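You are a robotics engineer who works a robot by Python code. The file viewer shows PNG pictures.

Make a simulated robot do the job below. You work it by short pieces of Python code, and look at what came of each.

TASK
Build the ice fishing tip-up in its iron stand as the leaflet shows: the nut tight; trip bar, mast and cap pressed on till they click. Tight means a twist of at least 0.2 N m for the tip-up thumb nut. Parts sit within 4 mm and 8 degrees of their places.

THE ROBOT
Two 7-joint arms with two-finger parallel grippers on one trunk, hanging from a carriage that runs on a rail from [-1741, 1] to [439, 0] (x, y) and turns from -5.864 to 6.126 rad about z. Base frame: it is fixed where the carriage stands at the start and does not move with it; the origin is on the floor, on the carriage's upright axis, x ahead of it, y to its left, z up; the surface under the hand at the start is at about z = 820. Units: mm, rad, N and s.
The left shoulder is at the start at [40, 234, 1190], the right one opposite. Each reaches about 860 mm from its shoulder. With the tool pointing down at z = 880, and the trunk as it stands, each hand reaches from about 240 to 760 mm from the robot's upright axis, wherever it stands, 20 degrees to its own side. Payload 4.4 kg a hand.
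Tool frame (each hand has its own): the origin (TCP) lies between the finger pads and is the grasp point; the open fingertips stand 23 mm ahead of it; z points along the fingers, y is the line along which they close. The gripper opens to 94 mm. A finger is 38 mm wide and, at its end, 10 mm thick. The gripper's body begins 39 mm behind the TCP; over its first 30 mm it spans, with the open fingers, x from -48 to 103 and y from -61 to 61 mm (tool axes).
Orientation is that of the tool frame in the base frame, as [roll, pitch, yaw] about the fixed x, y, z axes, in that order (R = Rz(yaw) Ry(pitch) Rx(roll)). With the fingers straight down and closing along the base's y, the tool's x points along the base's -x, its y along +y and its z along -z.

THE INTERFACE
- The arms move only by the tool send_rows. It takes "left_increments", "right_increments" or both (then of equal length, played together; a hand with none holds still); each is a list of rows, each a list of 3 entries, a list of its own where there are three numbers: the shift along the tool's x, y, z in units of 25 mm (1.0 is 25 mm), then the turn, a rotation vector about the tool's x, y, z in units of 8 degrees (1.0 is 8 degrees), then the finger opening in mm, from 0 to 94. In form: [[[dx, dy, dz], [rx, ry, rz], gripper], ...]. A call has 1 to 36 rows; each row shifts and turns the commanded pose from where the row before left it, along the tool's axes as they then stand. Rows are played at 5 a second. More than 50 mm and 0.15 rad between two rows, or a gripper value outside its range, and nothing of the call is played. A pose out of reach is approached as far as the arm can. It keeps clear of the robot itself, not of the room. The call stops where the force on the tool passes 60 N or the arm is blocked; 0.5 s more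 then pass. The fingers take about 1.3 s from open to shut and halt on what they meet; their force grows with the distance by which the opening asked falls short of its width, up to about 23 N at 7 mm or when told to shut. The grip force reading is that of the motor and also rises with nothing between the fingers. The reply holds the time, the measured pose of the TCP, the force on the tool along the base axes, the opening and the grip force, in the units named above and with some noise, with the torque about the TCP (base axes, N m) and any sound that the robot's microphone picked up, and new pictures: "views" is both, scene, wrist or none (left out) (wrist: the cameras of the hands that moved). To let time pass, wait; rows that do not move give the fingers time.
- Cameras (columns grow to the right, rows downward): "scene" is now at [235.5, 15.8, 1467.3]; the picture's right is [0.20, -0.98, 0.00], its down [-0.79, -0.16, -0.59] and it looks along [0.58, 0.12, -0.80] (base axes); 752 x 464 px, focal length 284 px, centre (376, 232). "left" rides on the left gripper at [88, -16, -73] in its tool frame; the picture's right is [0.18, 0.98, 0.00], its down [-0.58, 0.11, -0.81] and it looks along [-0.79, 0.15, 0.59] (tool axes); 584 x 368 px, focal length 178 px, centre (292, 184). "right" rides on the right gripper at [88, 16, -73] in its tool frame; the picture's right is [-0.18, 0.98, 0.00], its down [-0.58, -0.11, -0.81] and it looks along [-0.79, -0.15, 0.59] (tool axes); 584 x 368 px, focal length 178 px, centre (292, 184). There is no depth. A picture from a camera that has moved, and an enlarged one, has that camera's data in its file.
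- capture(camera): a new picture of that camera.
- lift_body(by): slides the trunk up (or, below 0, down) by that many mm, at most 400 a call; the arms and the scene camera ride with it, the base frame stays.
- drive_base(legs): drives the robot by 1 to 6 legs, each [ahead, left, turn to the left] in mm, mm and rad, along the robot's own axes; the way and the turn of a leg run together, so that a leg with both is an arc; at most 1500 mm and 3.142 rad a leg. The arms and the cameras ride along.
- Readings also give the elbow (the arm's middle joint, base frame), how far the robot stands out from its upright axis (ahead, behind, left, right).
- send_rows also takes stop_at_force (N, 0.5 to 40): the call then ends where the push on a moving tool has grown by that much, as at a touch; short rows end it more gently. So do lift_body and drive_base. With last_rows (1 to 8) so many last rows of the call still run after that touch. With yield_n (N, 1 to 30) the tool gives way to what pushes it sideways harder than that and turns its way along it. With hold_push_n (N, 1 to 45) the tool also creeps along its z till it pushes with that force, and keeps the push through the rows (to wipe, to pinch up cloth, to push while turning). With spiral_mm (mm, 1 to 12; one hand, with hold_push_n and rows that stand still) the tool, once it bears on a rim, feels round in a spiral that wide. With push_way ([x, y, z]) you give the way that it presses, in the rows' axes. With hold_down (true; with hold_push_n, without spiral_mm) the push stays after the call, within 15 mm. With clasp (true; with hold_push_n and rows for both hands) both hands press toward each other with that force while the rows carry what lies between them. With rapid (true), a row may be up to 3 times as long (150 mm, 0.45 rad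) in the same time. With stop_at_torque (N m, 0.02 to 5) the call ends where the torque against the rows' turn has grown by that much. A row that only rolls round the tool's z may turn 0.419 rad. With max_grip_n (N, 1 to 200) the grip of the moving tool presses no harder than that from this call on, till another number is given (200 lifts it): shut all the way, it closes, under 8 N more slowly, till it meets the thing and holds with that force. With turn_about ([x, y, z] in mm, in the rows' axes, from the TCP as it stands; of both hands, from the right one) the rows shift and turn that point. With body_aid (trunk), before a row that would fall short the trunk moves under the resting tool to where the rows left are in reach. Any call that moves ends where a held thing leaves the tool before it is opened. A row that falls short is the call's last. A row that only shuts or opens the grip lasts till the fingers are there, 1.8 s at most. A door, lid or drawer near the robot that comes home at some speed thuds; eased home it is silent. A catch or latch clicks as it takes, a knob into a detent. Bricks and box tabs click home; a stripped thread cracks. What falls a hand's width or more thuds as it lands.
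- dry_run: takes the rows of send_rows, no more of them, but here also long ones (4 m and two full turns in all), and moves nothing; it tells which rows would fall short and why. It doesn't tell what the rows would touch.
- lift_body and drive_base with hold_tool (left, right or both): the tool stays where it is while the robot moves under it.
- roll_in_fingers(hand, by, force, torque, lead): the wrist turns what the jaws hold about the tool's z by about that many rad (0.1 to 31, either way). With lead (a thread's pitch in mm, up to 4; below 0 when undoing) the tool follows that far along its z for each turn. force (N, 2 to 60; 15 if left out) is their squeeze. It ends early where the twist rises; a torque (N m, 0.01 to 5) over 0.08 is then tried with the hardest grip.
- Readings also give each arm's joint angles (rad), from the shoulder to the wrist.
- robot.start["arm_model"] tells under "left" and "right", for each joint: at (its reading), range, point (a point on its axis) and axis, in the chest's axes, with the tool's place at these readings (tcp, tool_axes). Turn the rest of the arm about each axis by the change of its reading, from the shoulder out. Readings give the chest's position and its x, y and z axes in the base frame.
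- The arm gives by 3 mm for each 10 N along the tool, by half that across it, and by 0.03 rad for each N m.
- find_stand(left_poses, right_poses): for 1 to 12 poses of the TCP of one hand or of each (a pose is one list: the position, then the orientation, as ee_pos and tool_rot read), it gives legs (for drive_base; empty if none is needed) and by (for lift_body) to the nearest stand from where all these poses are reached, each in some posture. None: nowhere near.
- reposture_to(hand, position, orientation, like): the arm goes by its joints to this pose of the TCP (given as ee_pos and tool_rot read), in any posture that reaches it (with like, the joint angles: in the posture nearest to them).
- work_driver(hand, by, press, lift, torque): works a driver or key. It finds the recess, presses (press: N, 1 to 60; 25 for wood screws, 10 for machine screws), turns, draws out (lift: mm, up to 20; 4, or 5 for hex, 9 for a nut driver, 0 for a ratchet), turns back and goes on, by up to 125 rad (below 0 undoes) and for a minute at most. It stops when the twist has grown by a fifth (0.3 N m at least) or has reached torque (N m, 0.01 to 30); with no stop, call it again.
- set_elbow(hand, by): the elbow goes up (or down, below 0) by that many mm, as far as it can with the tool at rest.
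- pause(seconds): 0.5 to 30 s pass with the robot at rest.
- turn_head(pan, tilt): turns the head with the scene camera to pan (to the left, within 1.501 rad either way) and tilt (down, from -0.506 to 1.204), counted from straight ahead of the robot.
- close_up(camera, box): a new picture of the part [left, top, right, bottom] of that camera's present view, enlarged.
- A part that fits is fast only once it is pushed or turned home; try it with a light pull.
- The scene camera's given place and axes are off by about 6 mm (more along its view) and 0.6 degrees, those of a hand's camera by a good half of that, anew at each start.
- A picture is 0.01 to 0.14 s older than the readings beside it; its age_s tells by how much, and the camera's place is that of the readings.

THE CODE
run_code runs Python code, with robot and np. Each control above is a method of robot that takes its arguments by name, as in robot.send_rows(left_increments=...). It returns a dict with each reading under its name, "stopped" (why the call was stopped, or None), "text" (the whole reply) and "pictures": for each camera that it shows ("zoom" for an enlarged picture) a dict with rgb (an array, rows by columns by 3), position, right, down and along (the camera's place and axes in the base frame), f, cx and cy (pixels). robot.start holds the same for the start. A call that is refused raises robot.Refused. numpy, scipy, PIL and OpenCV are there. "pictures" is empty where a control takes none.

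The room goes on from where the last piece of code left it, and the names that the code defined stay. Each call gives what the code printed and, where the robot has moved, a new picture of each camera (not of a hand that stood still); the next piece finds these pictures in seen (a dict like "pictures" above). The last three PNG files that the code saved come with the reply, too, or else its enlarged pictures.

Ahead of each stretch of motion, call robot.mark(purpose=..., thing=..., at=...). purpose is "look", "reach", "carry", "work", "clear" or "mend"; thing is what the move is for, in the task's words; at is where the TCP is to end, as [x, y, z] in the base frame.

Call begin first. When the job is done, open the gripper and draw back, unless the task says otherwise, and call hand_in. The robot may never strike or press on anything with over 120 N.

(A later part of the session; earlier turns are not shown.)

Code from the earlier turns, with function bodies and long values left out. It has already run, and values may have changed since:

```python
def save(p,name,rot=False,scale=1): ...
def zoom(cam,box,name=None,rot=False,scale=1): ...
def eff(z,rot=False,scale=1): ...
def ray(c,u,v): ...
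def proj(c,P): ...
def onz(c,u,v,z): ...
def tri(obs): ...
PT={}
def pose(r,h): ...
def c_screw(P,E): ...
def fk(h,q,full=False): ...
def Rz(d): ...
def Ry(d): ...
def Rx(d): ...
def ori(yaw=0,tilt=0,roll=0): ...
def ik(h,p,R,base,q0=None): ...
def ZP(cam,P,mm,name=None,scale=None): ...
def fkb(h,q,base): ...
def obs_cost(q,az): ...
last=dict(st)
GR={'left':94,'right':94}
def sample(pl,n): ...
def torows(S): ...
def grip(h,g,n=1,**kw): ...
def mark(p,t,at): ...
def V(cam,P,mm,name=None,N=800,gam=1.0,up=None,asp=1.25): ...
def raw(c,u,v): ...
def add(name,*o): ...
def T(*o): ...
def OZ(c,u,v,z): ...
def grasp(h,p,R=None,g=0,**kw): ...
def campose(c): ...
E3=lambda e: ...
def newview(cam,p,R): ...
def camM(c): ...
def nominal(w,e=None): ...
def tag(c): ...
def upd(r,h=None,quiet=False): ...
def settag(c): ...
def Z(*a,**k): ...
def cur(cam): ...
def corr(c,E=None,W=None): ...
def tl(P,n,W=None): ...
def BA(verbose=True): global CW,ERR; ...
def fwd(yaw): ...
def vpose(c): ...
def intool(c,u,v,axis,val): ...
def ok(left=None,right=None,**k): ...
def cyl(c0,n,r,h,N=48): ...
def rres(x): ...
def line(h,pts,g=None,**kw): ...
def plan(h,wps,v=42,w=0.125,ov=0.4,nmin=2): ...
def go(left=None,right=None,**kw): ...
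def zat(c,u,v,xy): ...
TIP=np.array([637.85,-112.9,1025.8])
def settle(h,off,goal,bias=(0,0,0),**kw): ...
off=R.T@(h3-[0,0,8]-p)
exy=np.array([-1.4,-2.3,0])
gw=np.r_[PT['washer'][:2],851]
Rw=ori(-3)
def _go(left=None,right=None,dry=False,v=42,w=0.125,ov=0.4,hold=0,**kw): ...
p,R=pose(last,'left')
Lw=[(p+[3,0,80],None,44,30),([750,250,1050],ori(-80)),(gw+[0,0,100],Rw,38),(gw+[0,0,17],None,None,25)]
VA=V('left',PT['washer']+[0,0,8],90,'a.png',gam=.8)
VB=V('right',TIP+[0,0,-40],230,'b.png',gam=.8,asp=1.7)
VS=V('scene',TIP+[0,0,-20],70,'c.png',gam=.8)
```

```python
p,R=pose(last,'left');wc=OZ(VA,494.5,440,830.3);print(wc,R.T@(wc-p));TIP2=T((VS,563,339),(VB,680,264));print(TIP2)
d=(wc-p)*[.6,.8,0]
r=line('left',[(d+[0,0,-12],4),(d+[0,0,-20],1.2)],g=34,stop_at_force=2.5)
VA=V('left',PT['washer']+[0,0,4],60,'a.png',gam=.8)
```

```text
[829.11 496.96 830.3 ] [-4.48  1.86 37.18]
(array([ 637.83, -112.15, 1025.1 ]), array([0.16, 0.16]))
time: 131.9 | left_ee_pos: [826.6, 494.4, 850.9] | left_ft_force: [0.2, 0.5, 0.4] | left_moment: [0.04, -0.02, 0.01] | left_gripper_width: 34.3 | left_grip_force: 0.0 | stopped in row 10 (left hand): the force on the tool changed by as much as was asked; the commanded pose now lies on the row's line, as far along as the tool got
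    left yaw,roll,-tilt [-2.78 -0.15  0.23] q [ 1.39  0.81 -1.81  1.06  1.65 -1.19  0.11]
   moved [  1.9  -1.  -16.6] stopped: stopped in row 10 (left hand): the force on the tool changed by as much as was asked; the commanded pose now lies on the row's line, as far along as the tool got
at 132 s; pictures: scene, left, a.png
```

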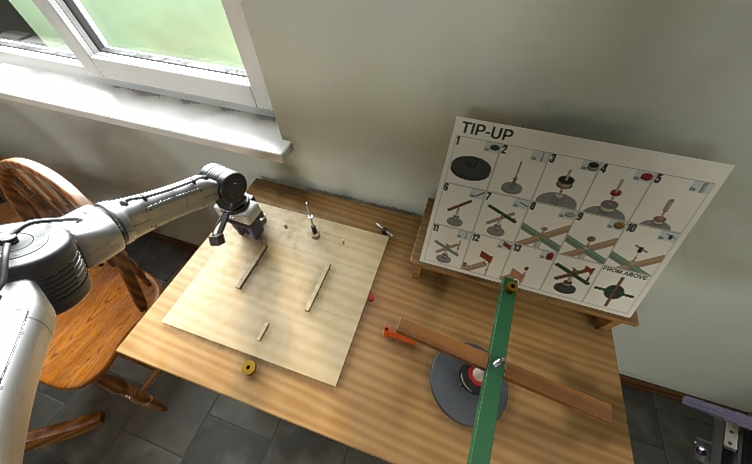

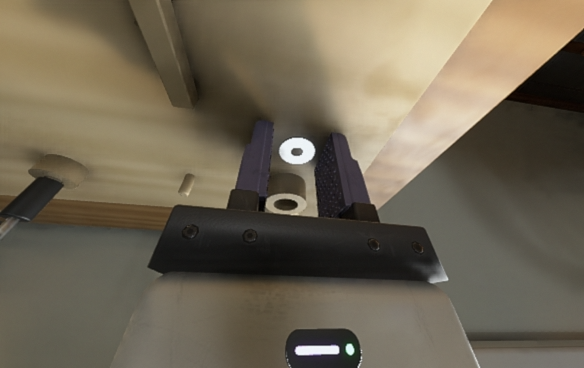

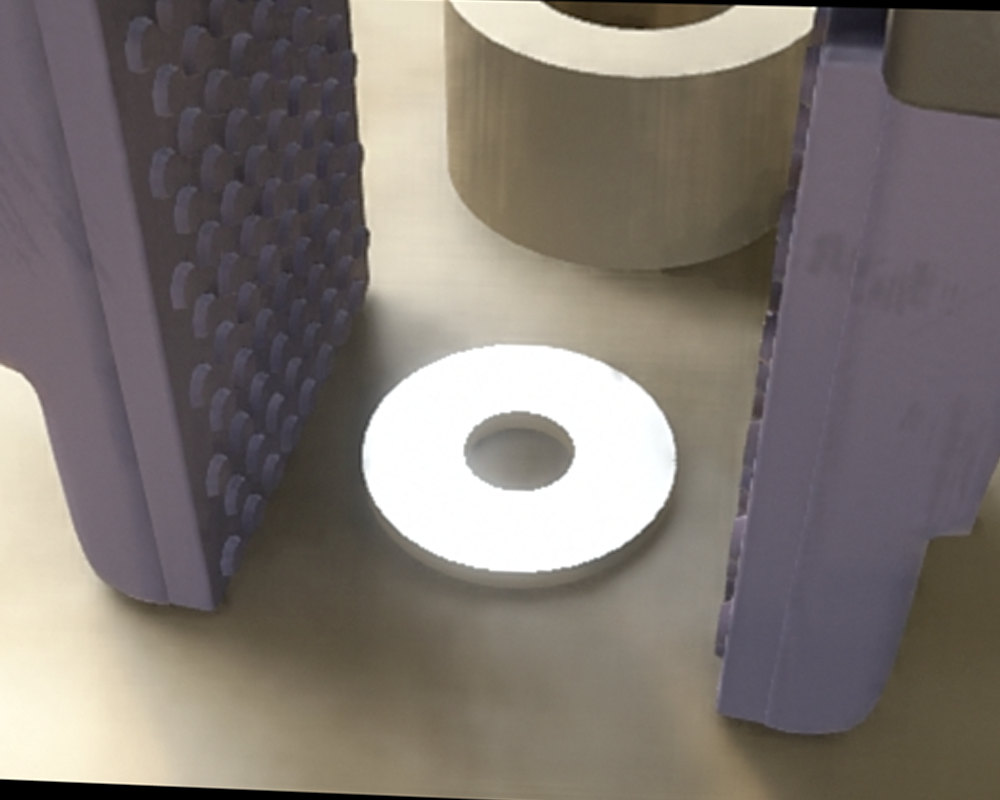

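```python
grip('left',0,2,max_grip_n=10)
VA=V('left',PT['washer']+[0,0,4],60,'a.png',gam=.8)
```

```text
time: 133.6 | left_ee_pos: [826.7, 494.4, 851.1] | left_ft_force: [0.5, -1.0, -0.2] | left_mean force: [-0.04, -0.1, 0.11] | left_moment: [-0.03, -0.02, 0.02] | left_gripper_width: 21.8 | left_grip_force: 8.3
    left yaw,roll,-tilt [-2.78 -0.15  0.23] q [ 1.4   0.81 -1.81  1.06  1.65 -1.19  0.11]
at 134 s; pictures: scene, left, a.png
```

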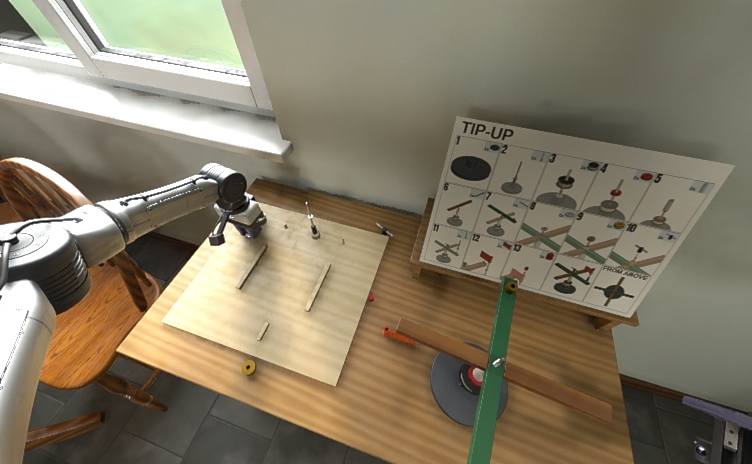

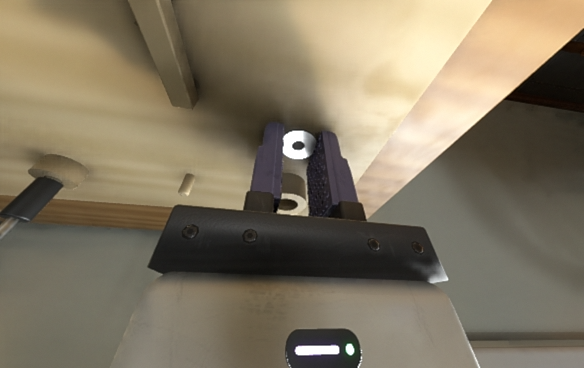

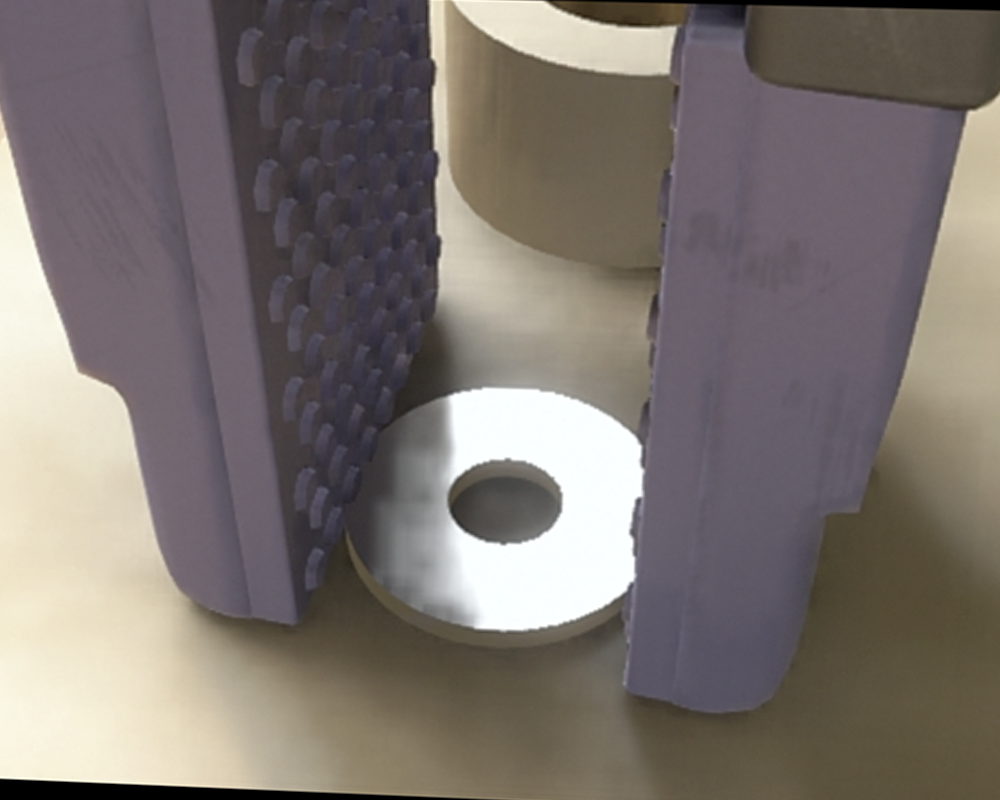

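```python
print(intool(VA,505.5,501,2,21.1))
upd(robot.pause(seconds=0.5),'left')
VA=V('left',PT['washer']+[0,0,4],60,'a.png',gam=.8)
```

```text
[ 4.3   0.01 21.1 ]
time: 134.1 | left_ee_pos: [826.7, 494.4, 851.1] | left_ft_force: [-0.9, 0.3, 0.8] | left_mean force: [-0.25, -0.35, -0.37] | left_moment: [0.01, 0.0, -0.01] | left_gripper_width: 21.8 | left_grip_force: 7.7
    left yaw,roll,-tilt [-2.78 -0.15  0.23] q [ 1.4   0.81 -1.81  1.06  1.65 -1.19  0.11]
at 134 s; pictures: scene, a.png
```

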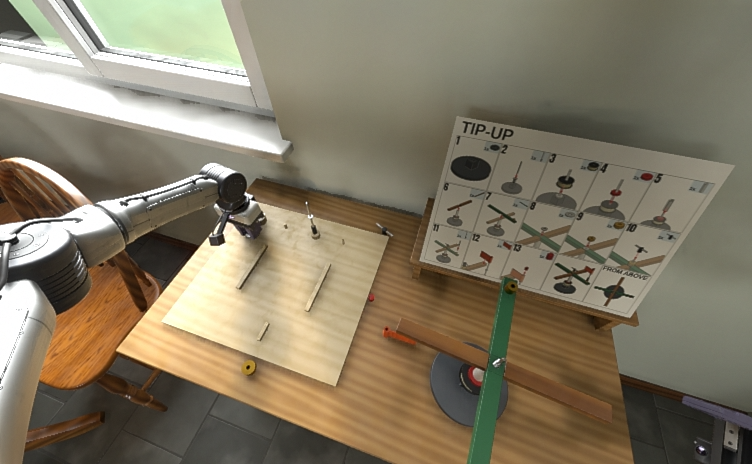

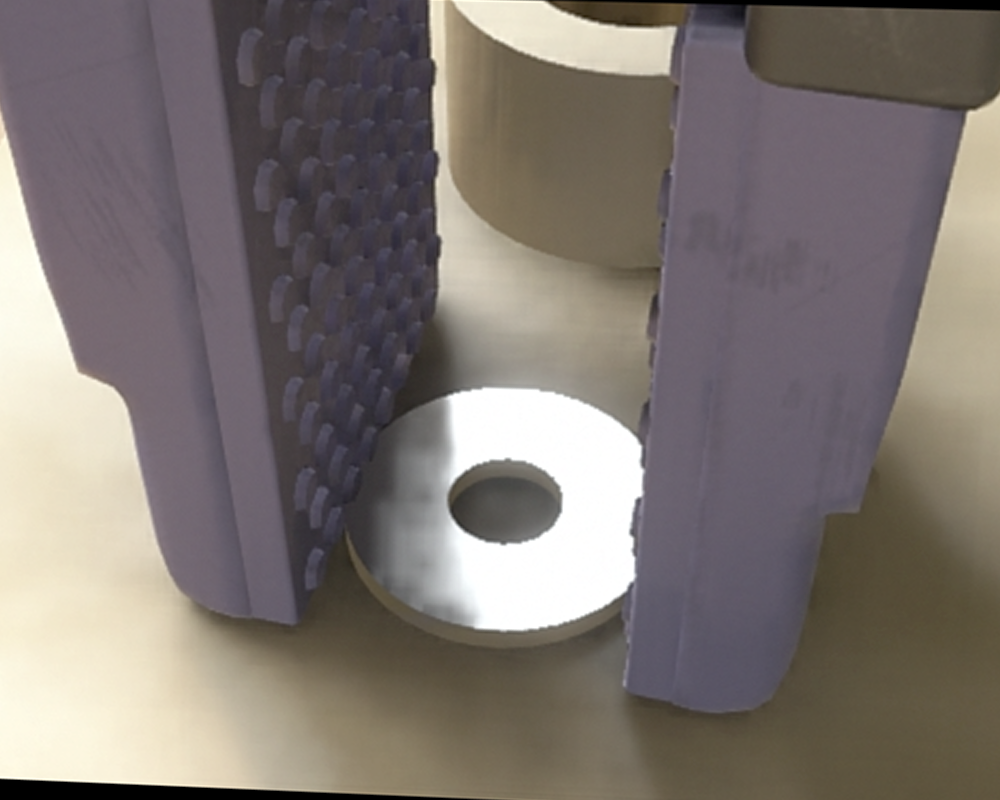

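```python
TIP=np.array([637.85,-112.6,1025.5])
p,R=pose(last,'left');off=np.array([4.3,0,23.1]);Rt=ori(-72,-.2);tgt=TIP+[0,0,8]-Rt@off
Lw=[(p+[0,0,45],None,0,18),([735,260,tgt[2]+25],ori(-35)),(tgt+[0,0,22],Rt),(tgt,None,None,18)]
if ok(Lw,ov=.4):
    mark('carry','washer',tgt);go(Lw,ov=.4,v=38)
    VA=V('left',TIP+[0,0,3],60,'a.png',gam=.7);VB=V('right',TIP+[0,0,3],50,'b.png',gam=.7);VS=V('scene',TIP+[0,0,5],60,'c.png',gam=.8)
```

```text
27 rows
time: 139.9 | left_ee_pos: [639.6, -114.2, 1054.4] | left_ft_force: [1.4, 0.0, 0.1] | left_moment: [0.02, -0.02, 0.02] | left_gripper_width: 21.8 | left_grip_force: 8.0
    left yaw,roll,-tilt [-71.83   0.21   0.46] q [ 1.74 -0.09 -1.65  1.71  1.72 -1.46  0.43]
   err [ 0.4   2.57 -2.18]
at 140 s; pictures: scene, left, a.png, b.png, c.png
```

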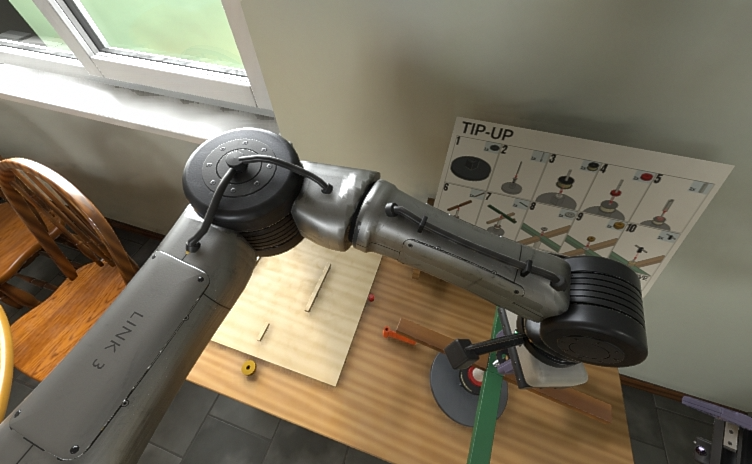

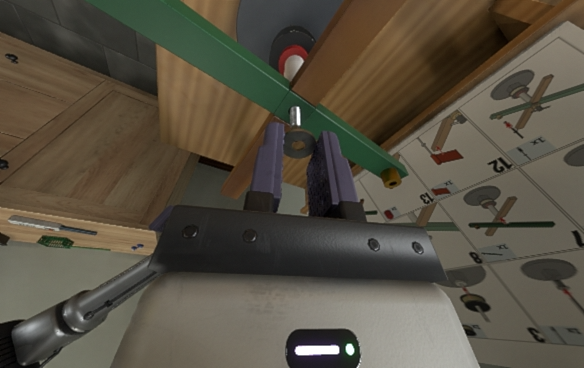

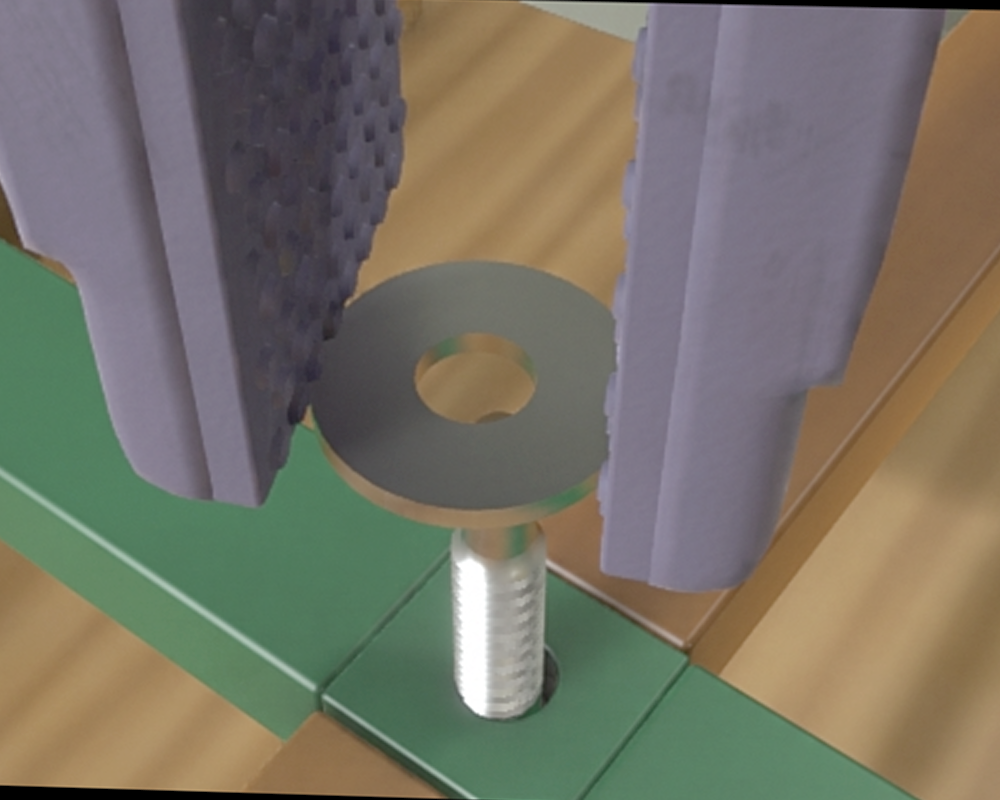

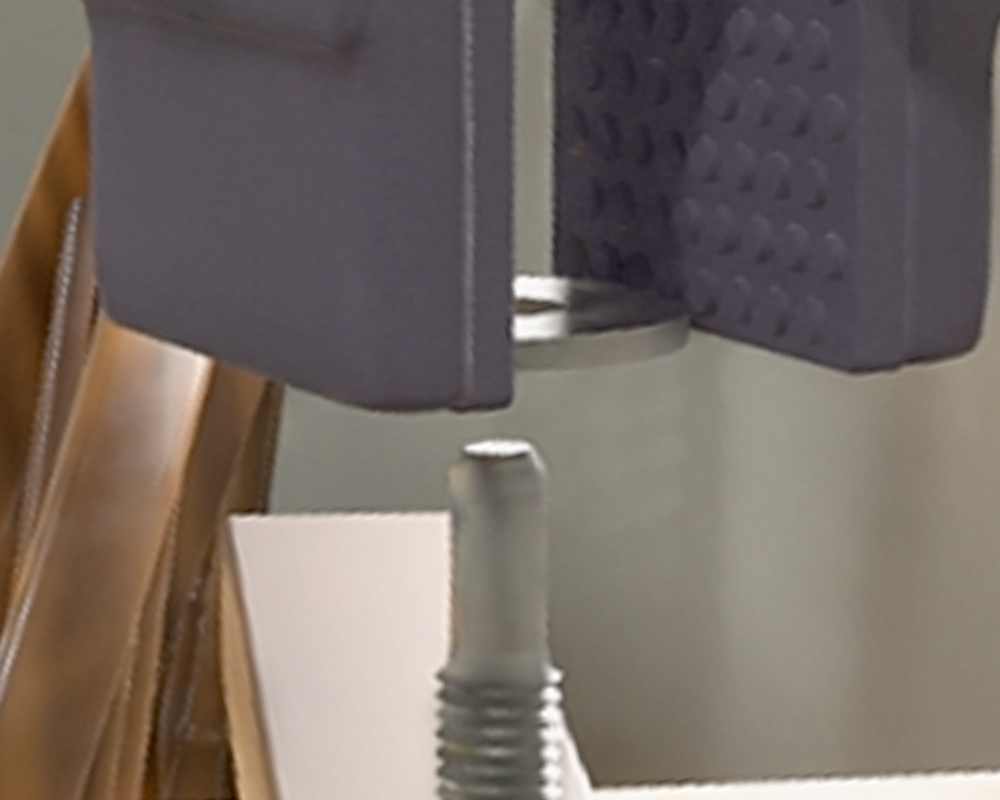

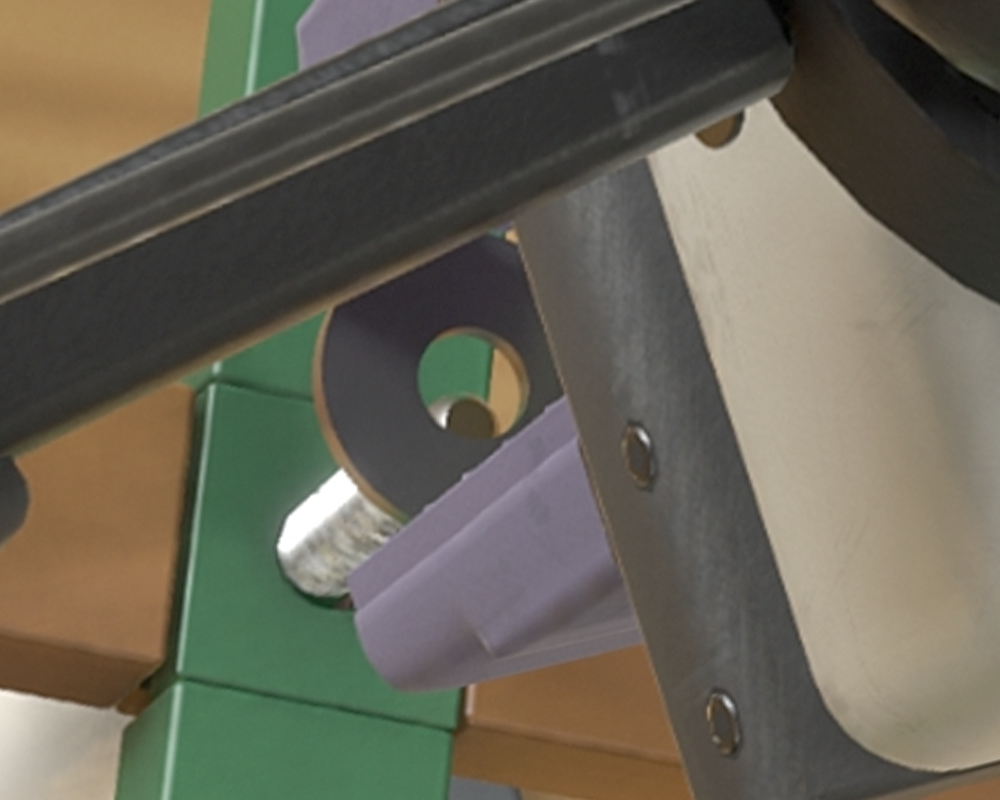

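```python
w,e=T((VA,475.5,378),(VS,474,382),(VB,498,305));t,e2=T((VS,471,425),(VB,497,449),(VA,500,433));print(w,e,t,e2,t-w)
d=(t-w)*[1,1,0]+[0,0,-3.5]
line('left',[(d,2)])
VA=V('left',TIP+[0,0,3],60,'a.png',gam=.7);VB=V('right',TIP+[0,0,3],50,'b.png',gam=.7);VS=V('scene',TIP+[0,0,5],60,'c.png',gam=.8)
```

```text
[ 638.08 -109.43 1033.93] [0.07 0.18 0.24] [ 637.57 -112.15 1025.25] [0.19 0.18 0.01] [-0.51 -2.72 -8.68]
time: 140.9 | left_ee_pos: [638.8, -117.6, 1052.2] | left_ft_force: [-0.1, 0.3, 0.3] | left_moment: [-0.03, 0.01, 0.01] | left_gripper_width: 21.8 | left_grip_force: 8.3
    left yaw,roll,-tilt [-71.83   0.09   0.34] q [ 1.73 -0.1  -1.66  1.7   1.72 -1.46  0.43]
   moved [-0.8 -3.4 -2.2] stopped: None
at 141 s; pictures: scene, left, a.png, b.png, c.png
```

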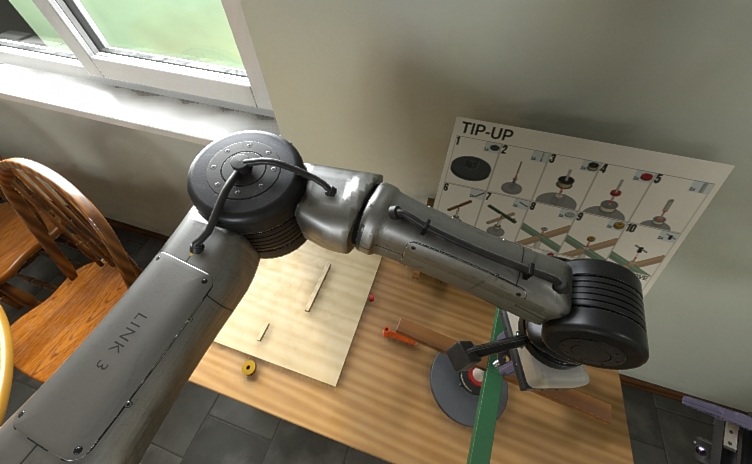

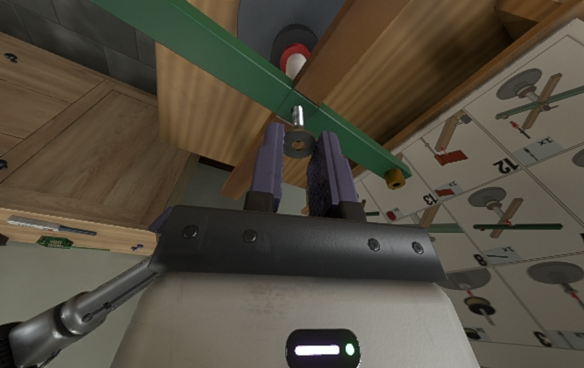

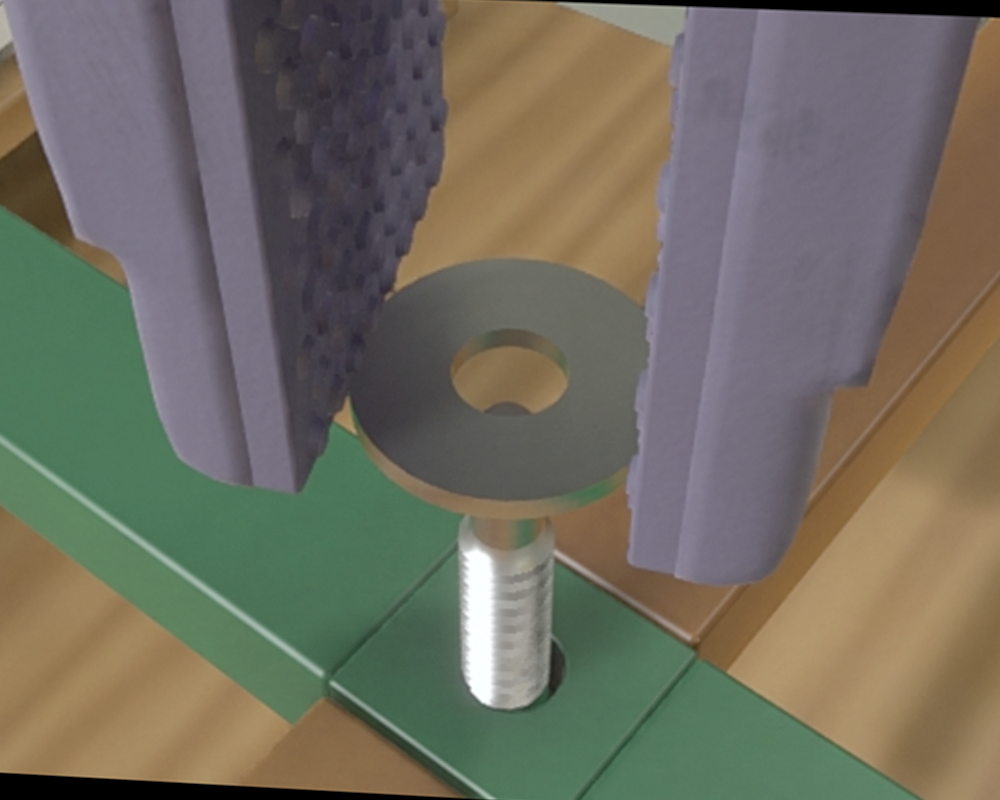

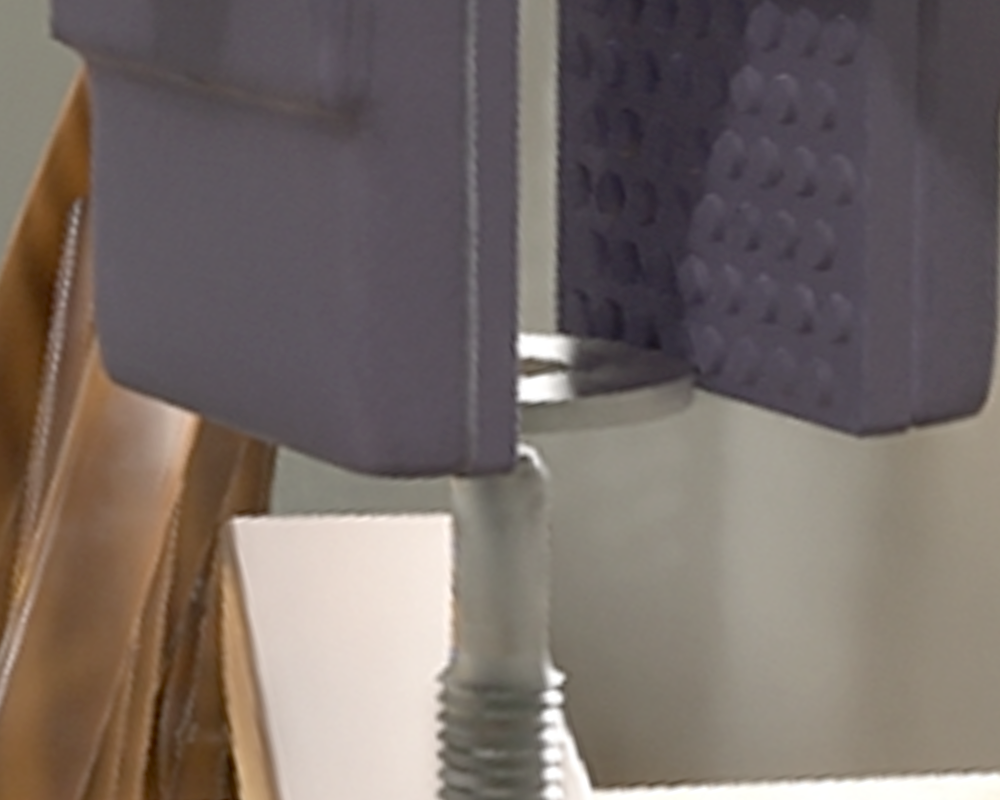

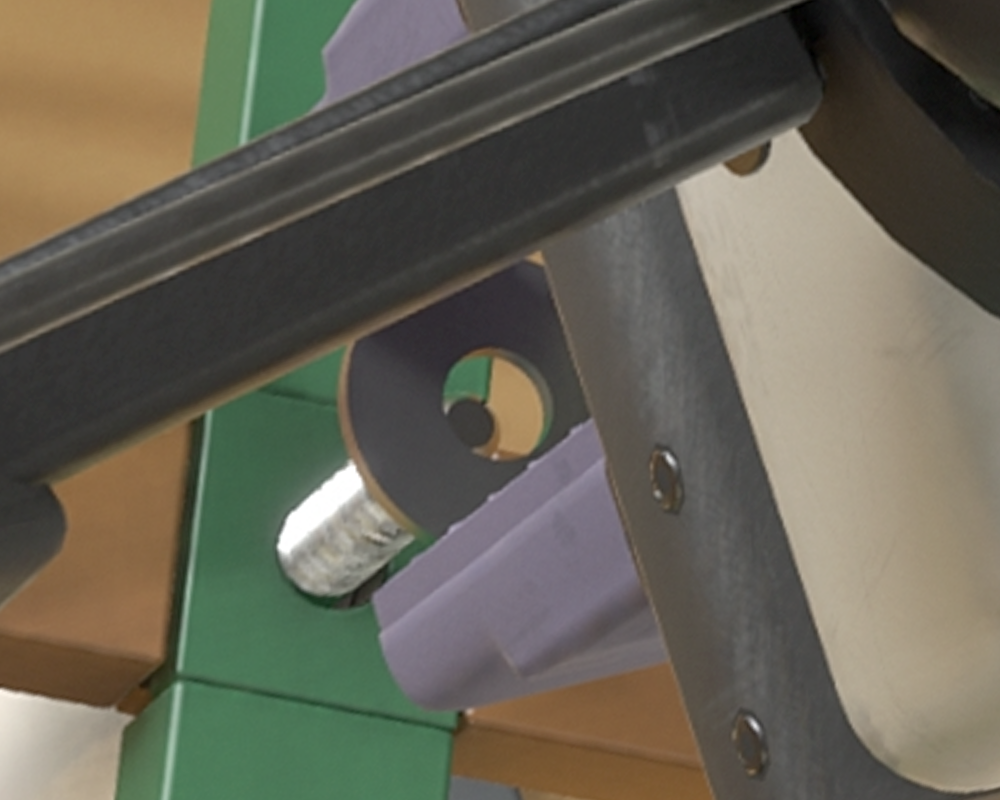

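```python
p,R=pose(last,'left');mark('carry','washer',p+[0,0,-38])
line('left',[([0,0,-15],4),([0,0,-22],2.5),([0,0,-35],4),([0,0,-38.3],1.5)],stop_at_force=2.5)
VA=V('left',TIP+[0,0,-25],60,'a.png',gam=.7);VB=V('right',TIP+[0,0,-25],60,'b.png',gam=.7)
```

```text
time: 144.1 | left_ee_pos: [639.7, -118.2, 1014.9] | left_ft_force: [0.0, 0.5, -1.3] | left_moment: [0.04, 0.02, -0.01] | left_gripper_width: 21.8 | left_grip_force: 8.0
    left yaw,roll,-tilt [-71.83   0.21   0.34] q [ 1.68 -0.1  -1.71  1.71  1.66 -1.42  0.44]
   moved [  0.9  -0.6 -37.3] stopped: None
at 144 s; pictures: scene, left, a.png, b.png
```

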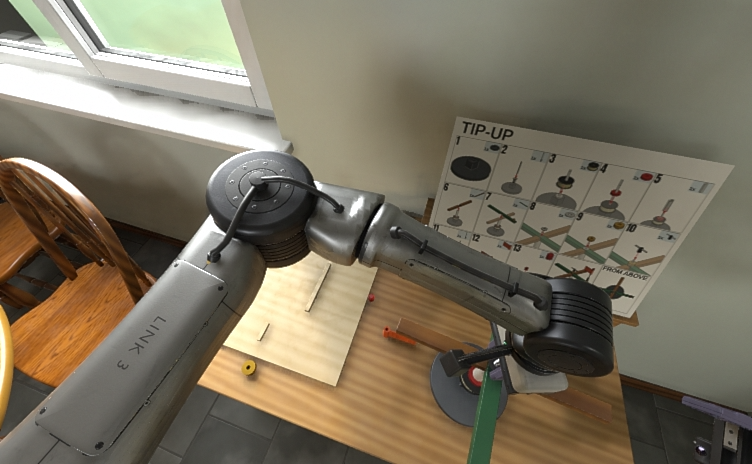

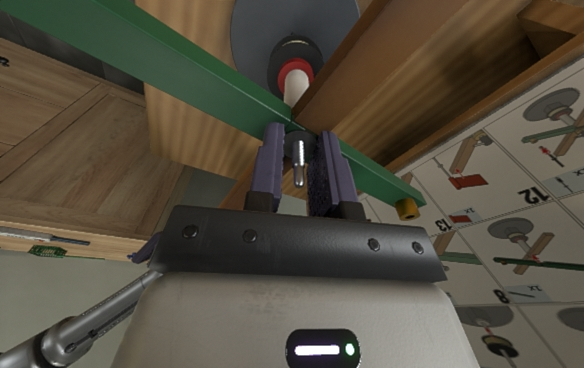

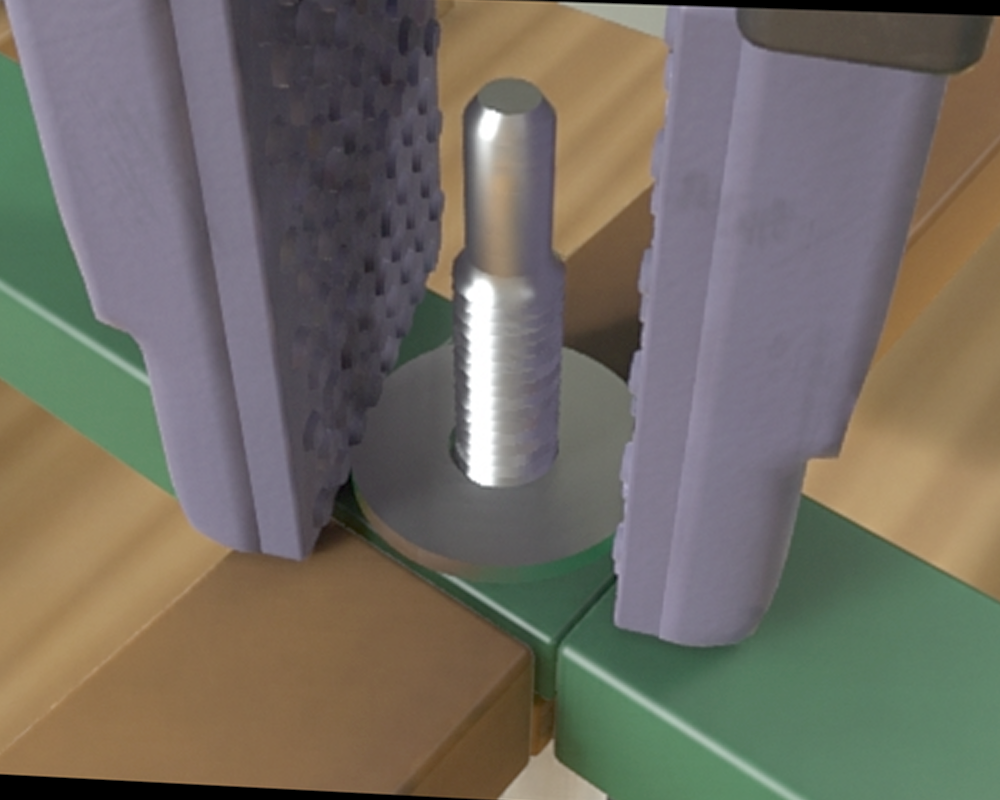

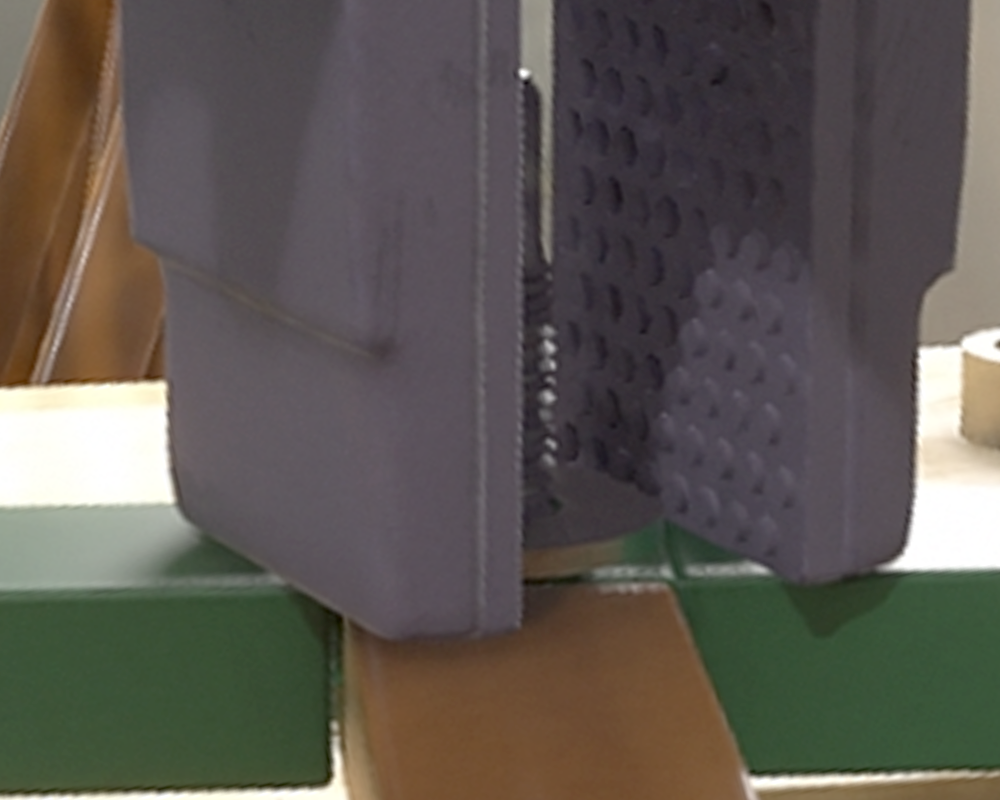

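```python
p,R=pose(last,'left');gn=np.r_[PT['nut'][:2],848.8];Rn=ori(0)
Lw=[(p+[0,0,65],None,44,30),([610,240,1010],ori(-20)),(gn+[10,0,50],Rn),(gn+[-1,0,20],None,None,20)]
for a in sample(plan('left',Lw,ov=.4),12): print(a[0])
if ok(Lw,ov=.4):
    mark('clear','washer',Lw[0][0]);grip('left',36,max_grip_n=200)
    mark('reach','thumb nut',gn);go(Lw,ov=.4)
    VA=V('left',PT['nut']+[0,0,4],90,'a.png',gam=.8);VB=V('right',TIP+[0,0,-20],60,'b.png',gam=.8);VS=V('scene',TIP+[0,0,-20],70,'c.png',gam=.8)
```

```text
[ 639.7 -118.2 1014.9]
[ 639.7  -118.2  1037.29]
[ 639.32 -113.51 1071.58]
[ 636.42  -77.98 1072.28]
[ 631.5   -17.61 1060.85]
[ 625.54   55.56 1046.99]
[ 619.51  129.48 1032.99]
[ 614.41  192.09 1021.13]
[600.34 242.7  997.01]
[574.19 276.7  956.38]
[548.74 303.24 917.31]
[533.72 314.25 888.92]
[527.18 314.25 871.1 ]
time: 144.9 | left_ee_pos: [639.8, -118.2, 1014.9] | left_ft_force: [0.0, 0.3, -0.5] | left_mean force: [-0.36, -0.2, 0.29] | left_moment: [-0.02, 0.01, -0.01] | left_gripper_width: 35.8 | left_grip_force: 0.0
    left yaw,roll,-tilt [-71.83   0.21   0.34] q [ 1.68 -0.1  -1.71  1.71  1.66 -1.42  0.44]
23 rows
time: 149.9 | left_ee_pos: [528.9, 315.5, 869.8] | left_ft_force: [0.0, 0.2, 0.8] | left_moment: [0.0, 0.0, -0.02] | left_gripper_width: 43.8 | left_grip_force: 0.1
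    left yaw,roll,-tilt [-0.26  0.03  0.23] q [ 1.45  1.19 -2.05  2.42  1.07 -1.23  1.22]
   err [ 2.32 -0.04  1.  ]
at 150 s; pictures: scene, left, a.png, b.png, c.png
```

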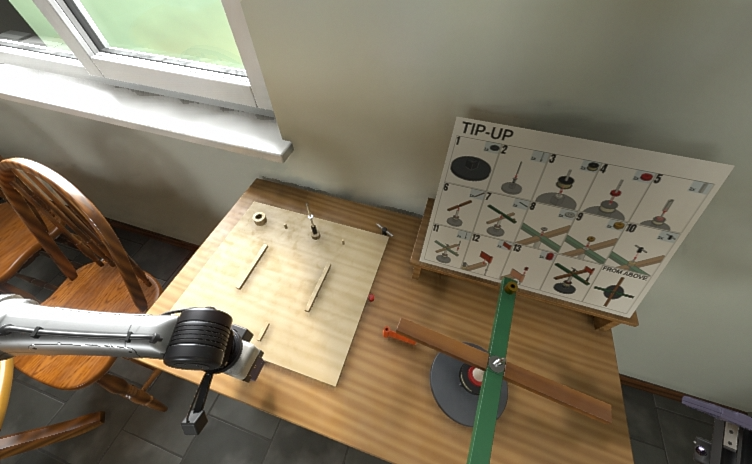

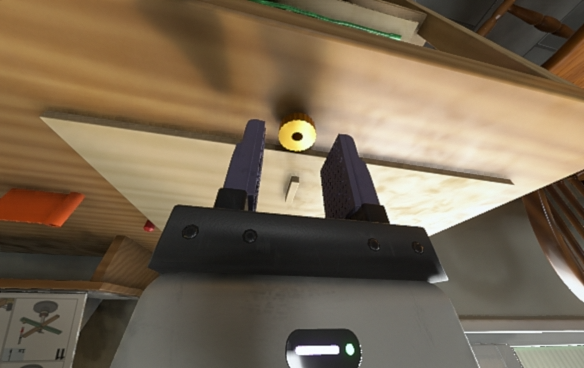

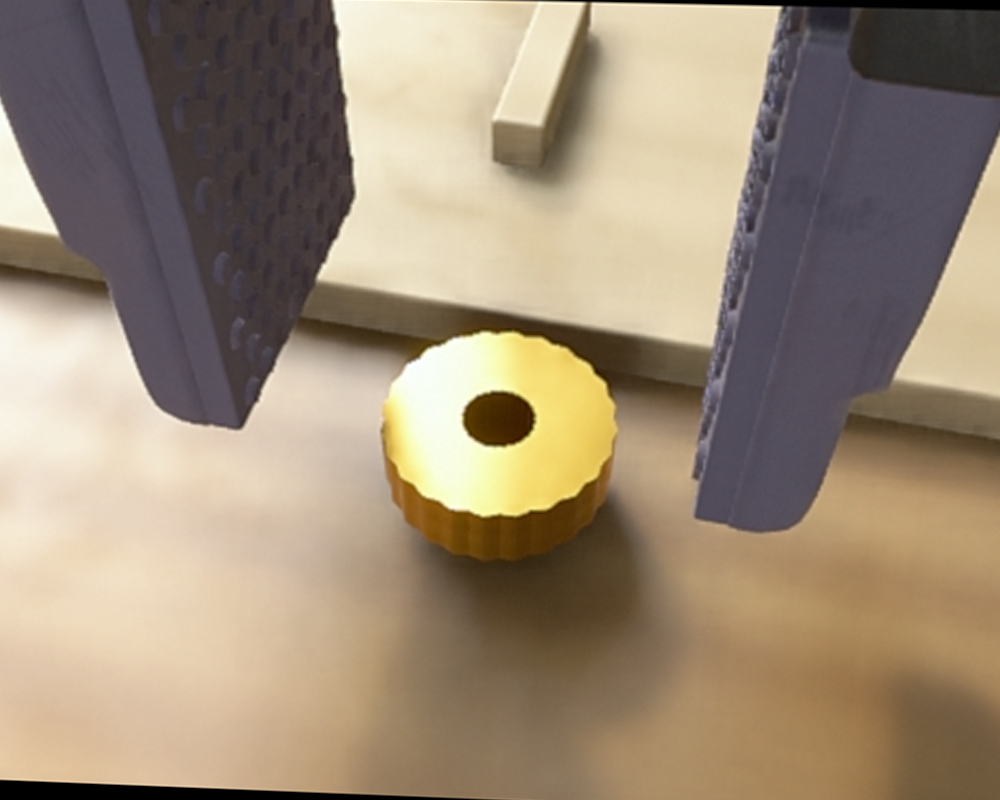

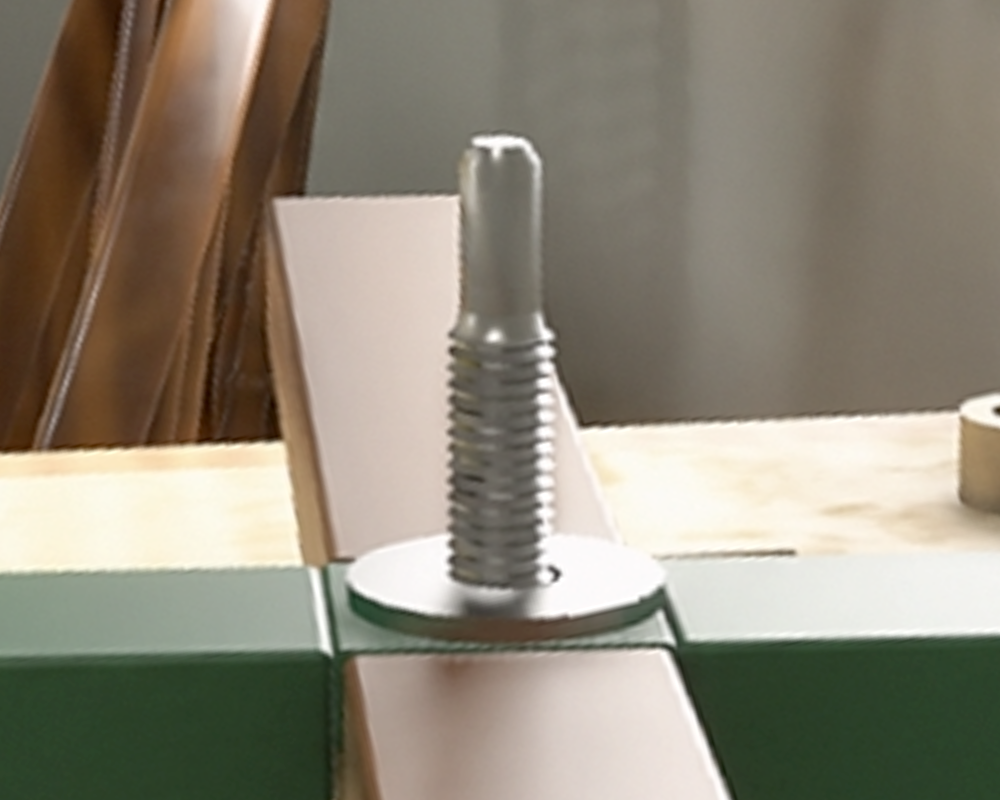

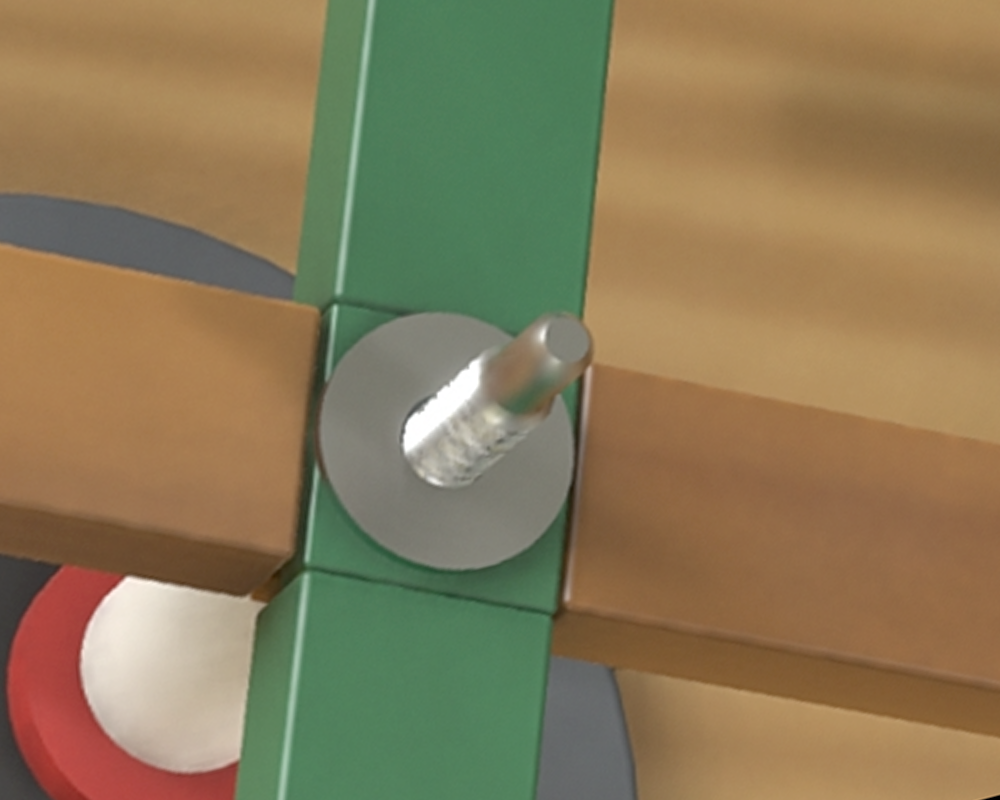

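```python
p,R=pose(last,'left');nc=OZ(VA,499,418.5,835);print(nc,R.T@(nc-p),'board edge',OZ(VA,500,312,827.7),'tip',T((VS,567,340),(VB,500,142)),'thread start',zat(VB,500,332,TIP),'washer top',zat(VB,507,574,TIP))
d=np.r_[nc[:2],848.5]-p
r=line('left',[(d*[1,1,.4],5),(d,4)],g=38,stop_at_force=3)
if not r['stopped']: grip('left',0,2)
VA=V('left',PT['nut']+[0,0,0],60,'a.png',gam=.8)
```

```text
[528.08 315.77 835.  ] [ 0.68  0.25 34.8 ] board edge [551.73 321.11 827.7 ] tip (array([ 637.75, -112.17, 1025.  ]), array([0.19, 0.19])) thread start [ 637.85 -112.6  1010.73] washer top [ 638.37 -112.7   991.95]
time: 151.5 | left_ee_pos: [526.9, 313.8, 847.3] | left_ft_force: [-0.4, -0.1, 0.0] | left_moment: [-0.02, -0.01, -0.02] | left_gripper_width: 37.7 | left_grip_force: 0.1
    left yaw,roll,-tilt [-0.26  0.03  0.11] q [ 1.39  1.17 -2.07  2.39  1.01 -1.19  1.24]
   moved [ -2.   -1.7 -22.5] stopped: None
time: 152.7 | left_ee_pos: [526.9, 313.8, 847.3] | left_ft_force: [1.0, 0.5, 0.2] | left_mean force: [0.3, 0.16, -0.03] | left_moment: [-0.04, 0.02, -0.03] | left_gripper_width: 26.0 | left_grip_force: 23.0
    left yaw,roll,-tilt [-0.26  0.03  0.11] q [ 1.39  1.17 -2.07  2.39  1.01 -1.19  1.24]
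at 153 s; pictures: scene, left, a.png
```

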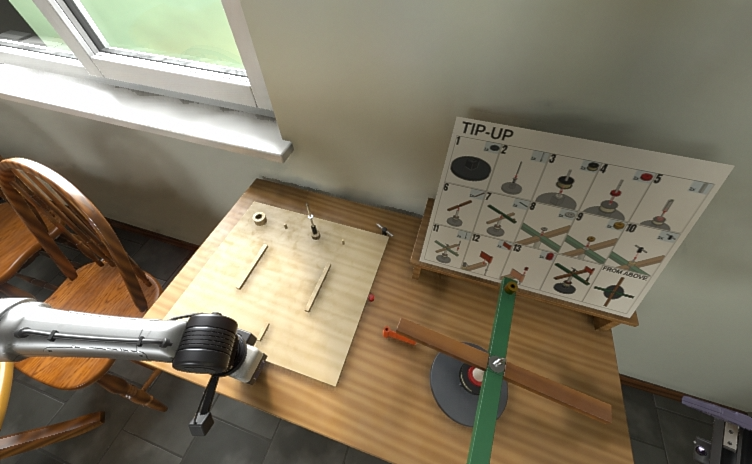

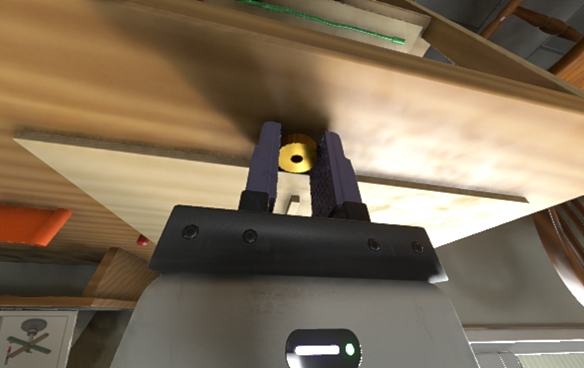

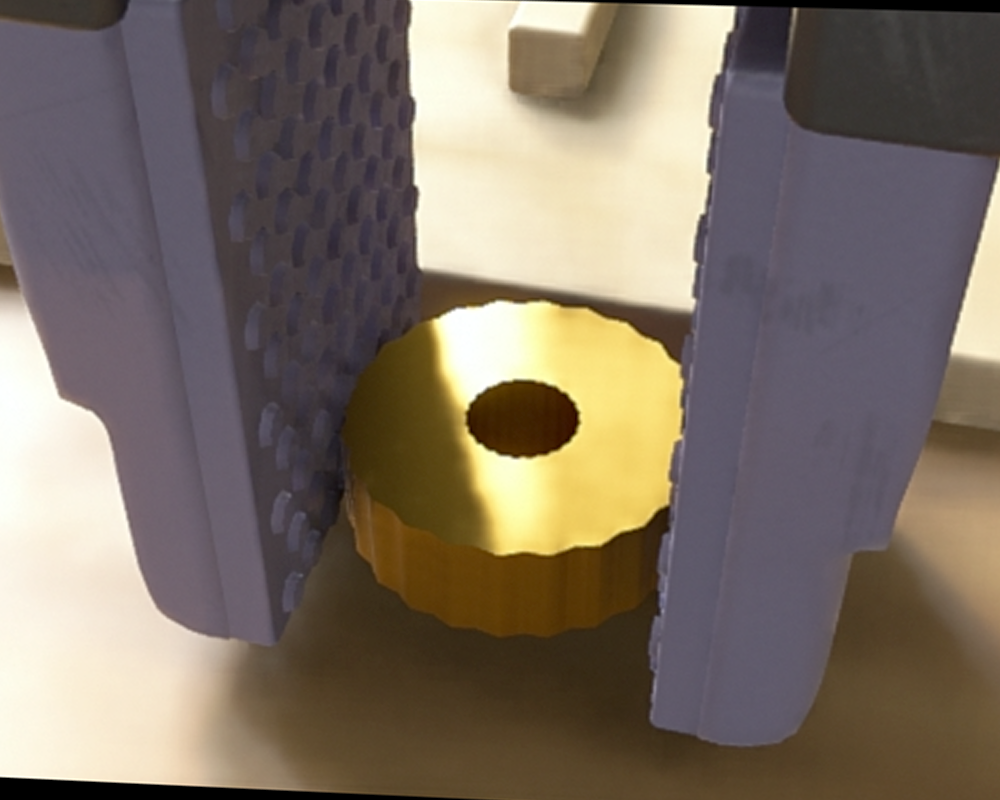

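```python
TIP=np.array([637.8,-112.4,1025.3])
off=intool(VA,523,418.5,2,13.3);print(off);off[2]+=15.3
p,R=pose(last,'left');Rt=ori(-8,0);tgt=TIP+[0,0,8]-Rt@off
Lw=[(p+[0,0,28],None,0,18),([615,230,1030],Rt),(tgt+[0,0,25],),(tgt,None,None,18)]
for a in sample(plan('left',Lw,ov=.4),14): print(a[0]+a[1]@off)
if ok(Lw,ov=.4):
    mark('carry','thumb nut',tgt);go(Lw,ov=.4,v=40)
    VA=V('left',TIP+[0,0,8],70,'a.png',gam=.7);VB=V('right',TIP+[0,0,5],50,'b.png',gam=.7);VS=V('scene',TIP+[0,0,10],60,'c.png',gam=.8)
```

```text
[-0.16 -0.18 13.3 ]
[527.   313.64 818.7 ]
[527.   313.64 832.16]
[531.72 308.98 854.98]
[548.63 292.3  884.88]
[571.7  269.52 925.62]
[594.69 243.43 966.37]
[612.31 201.89 998.75]
[ 618.86  153.67 1012.53]
[ 622.6    97.24 1021.91]
[ 626.65   36.11 1032.08]
[ 630.54  -22.65 1041.85]
[ 633.81  -71.96 1050.05]
[ 635.98 -104.76 1055.5 ]
[ 636.62 -114.37 1045.18]
[ 636.62 -114.37 1032.1 ]
22 rows
time: 157.6 | left_ee_pos: [638.8, -113.5, 1061.6] | left_ft_force: [-0.3, 0.9, -0.6] | left_moment: [0.0, 0.01, 0.03] | left_gripper_width: 26.0 | left_grip_force: 22.5
    left yaw,roll,-tilt [-7.88 -0.15 -0.11] q [ 1.77 -0.08 -1.66  1.73  1.75 -1.44  1.55]
   err [ 1.13 -1.3  -0.3 ]
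at 158 s; pictures: scene, left, a.png, b.png, c.png
```

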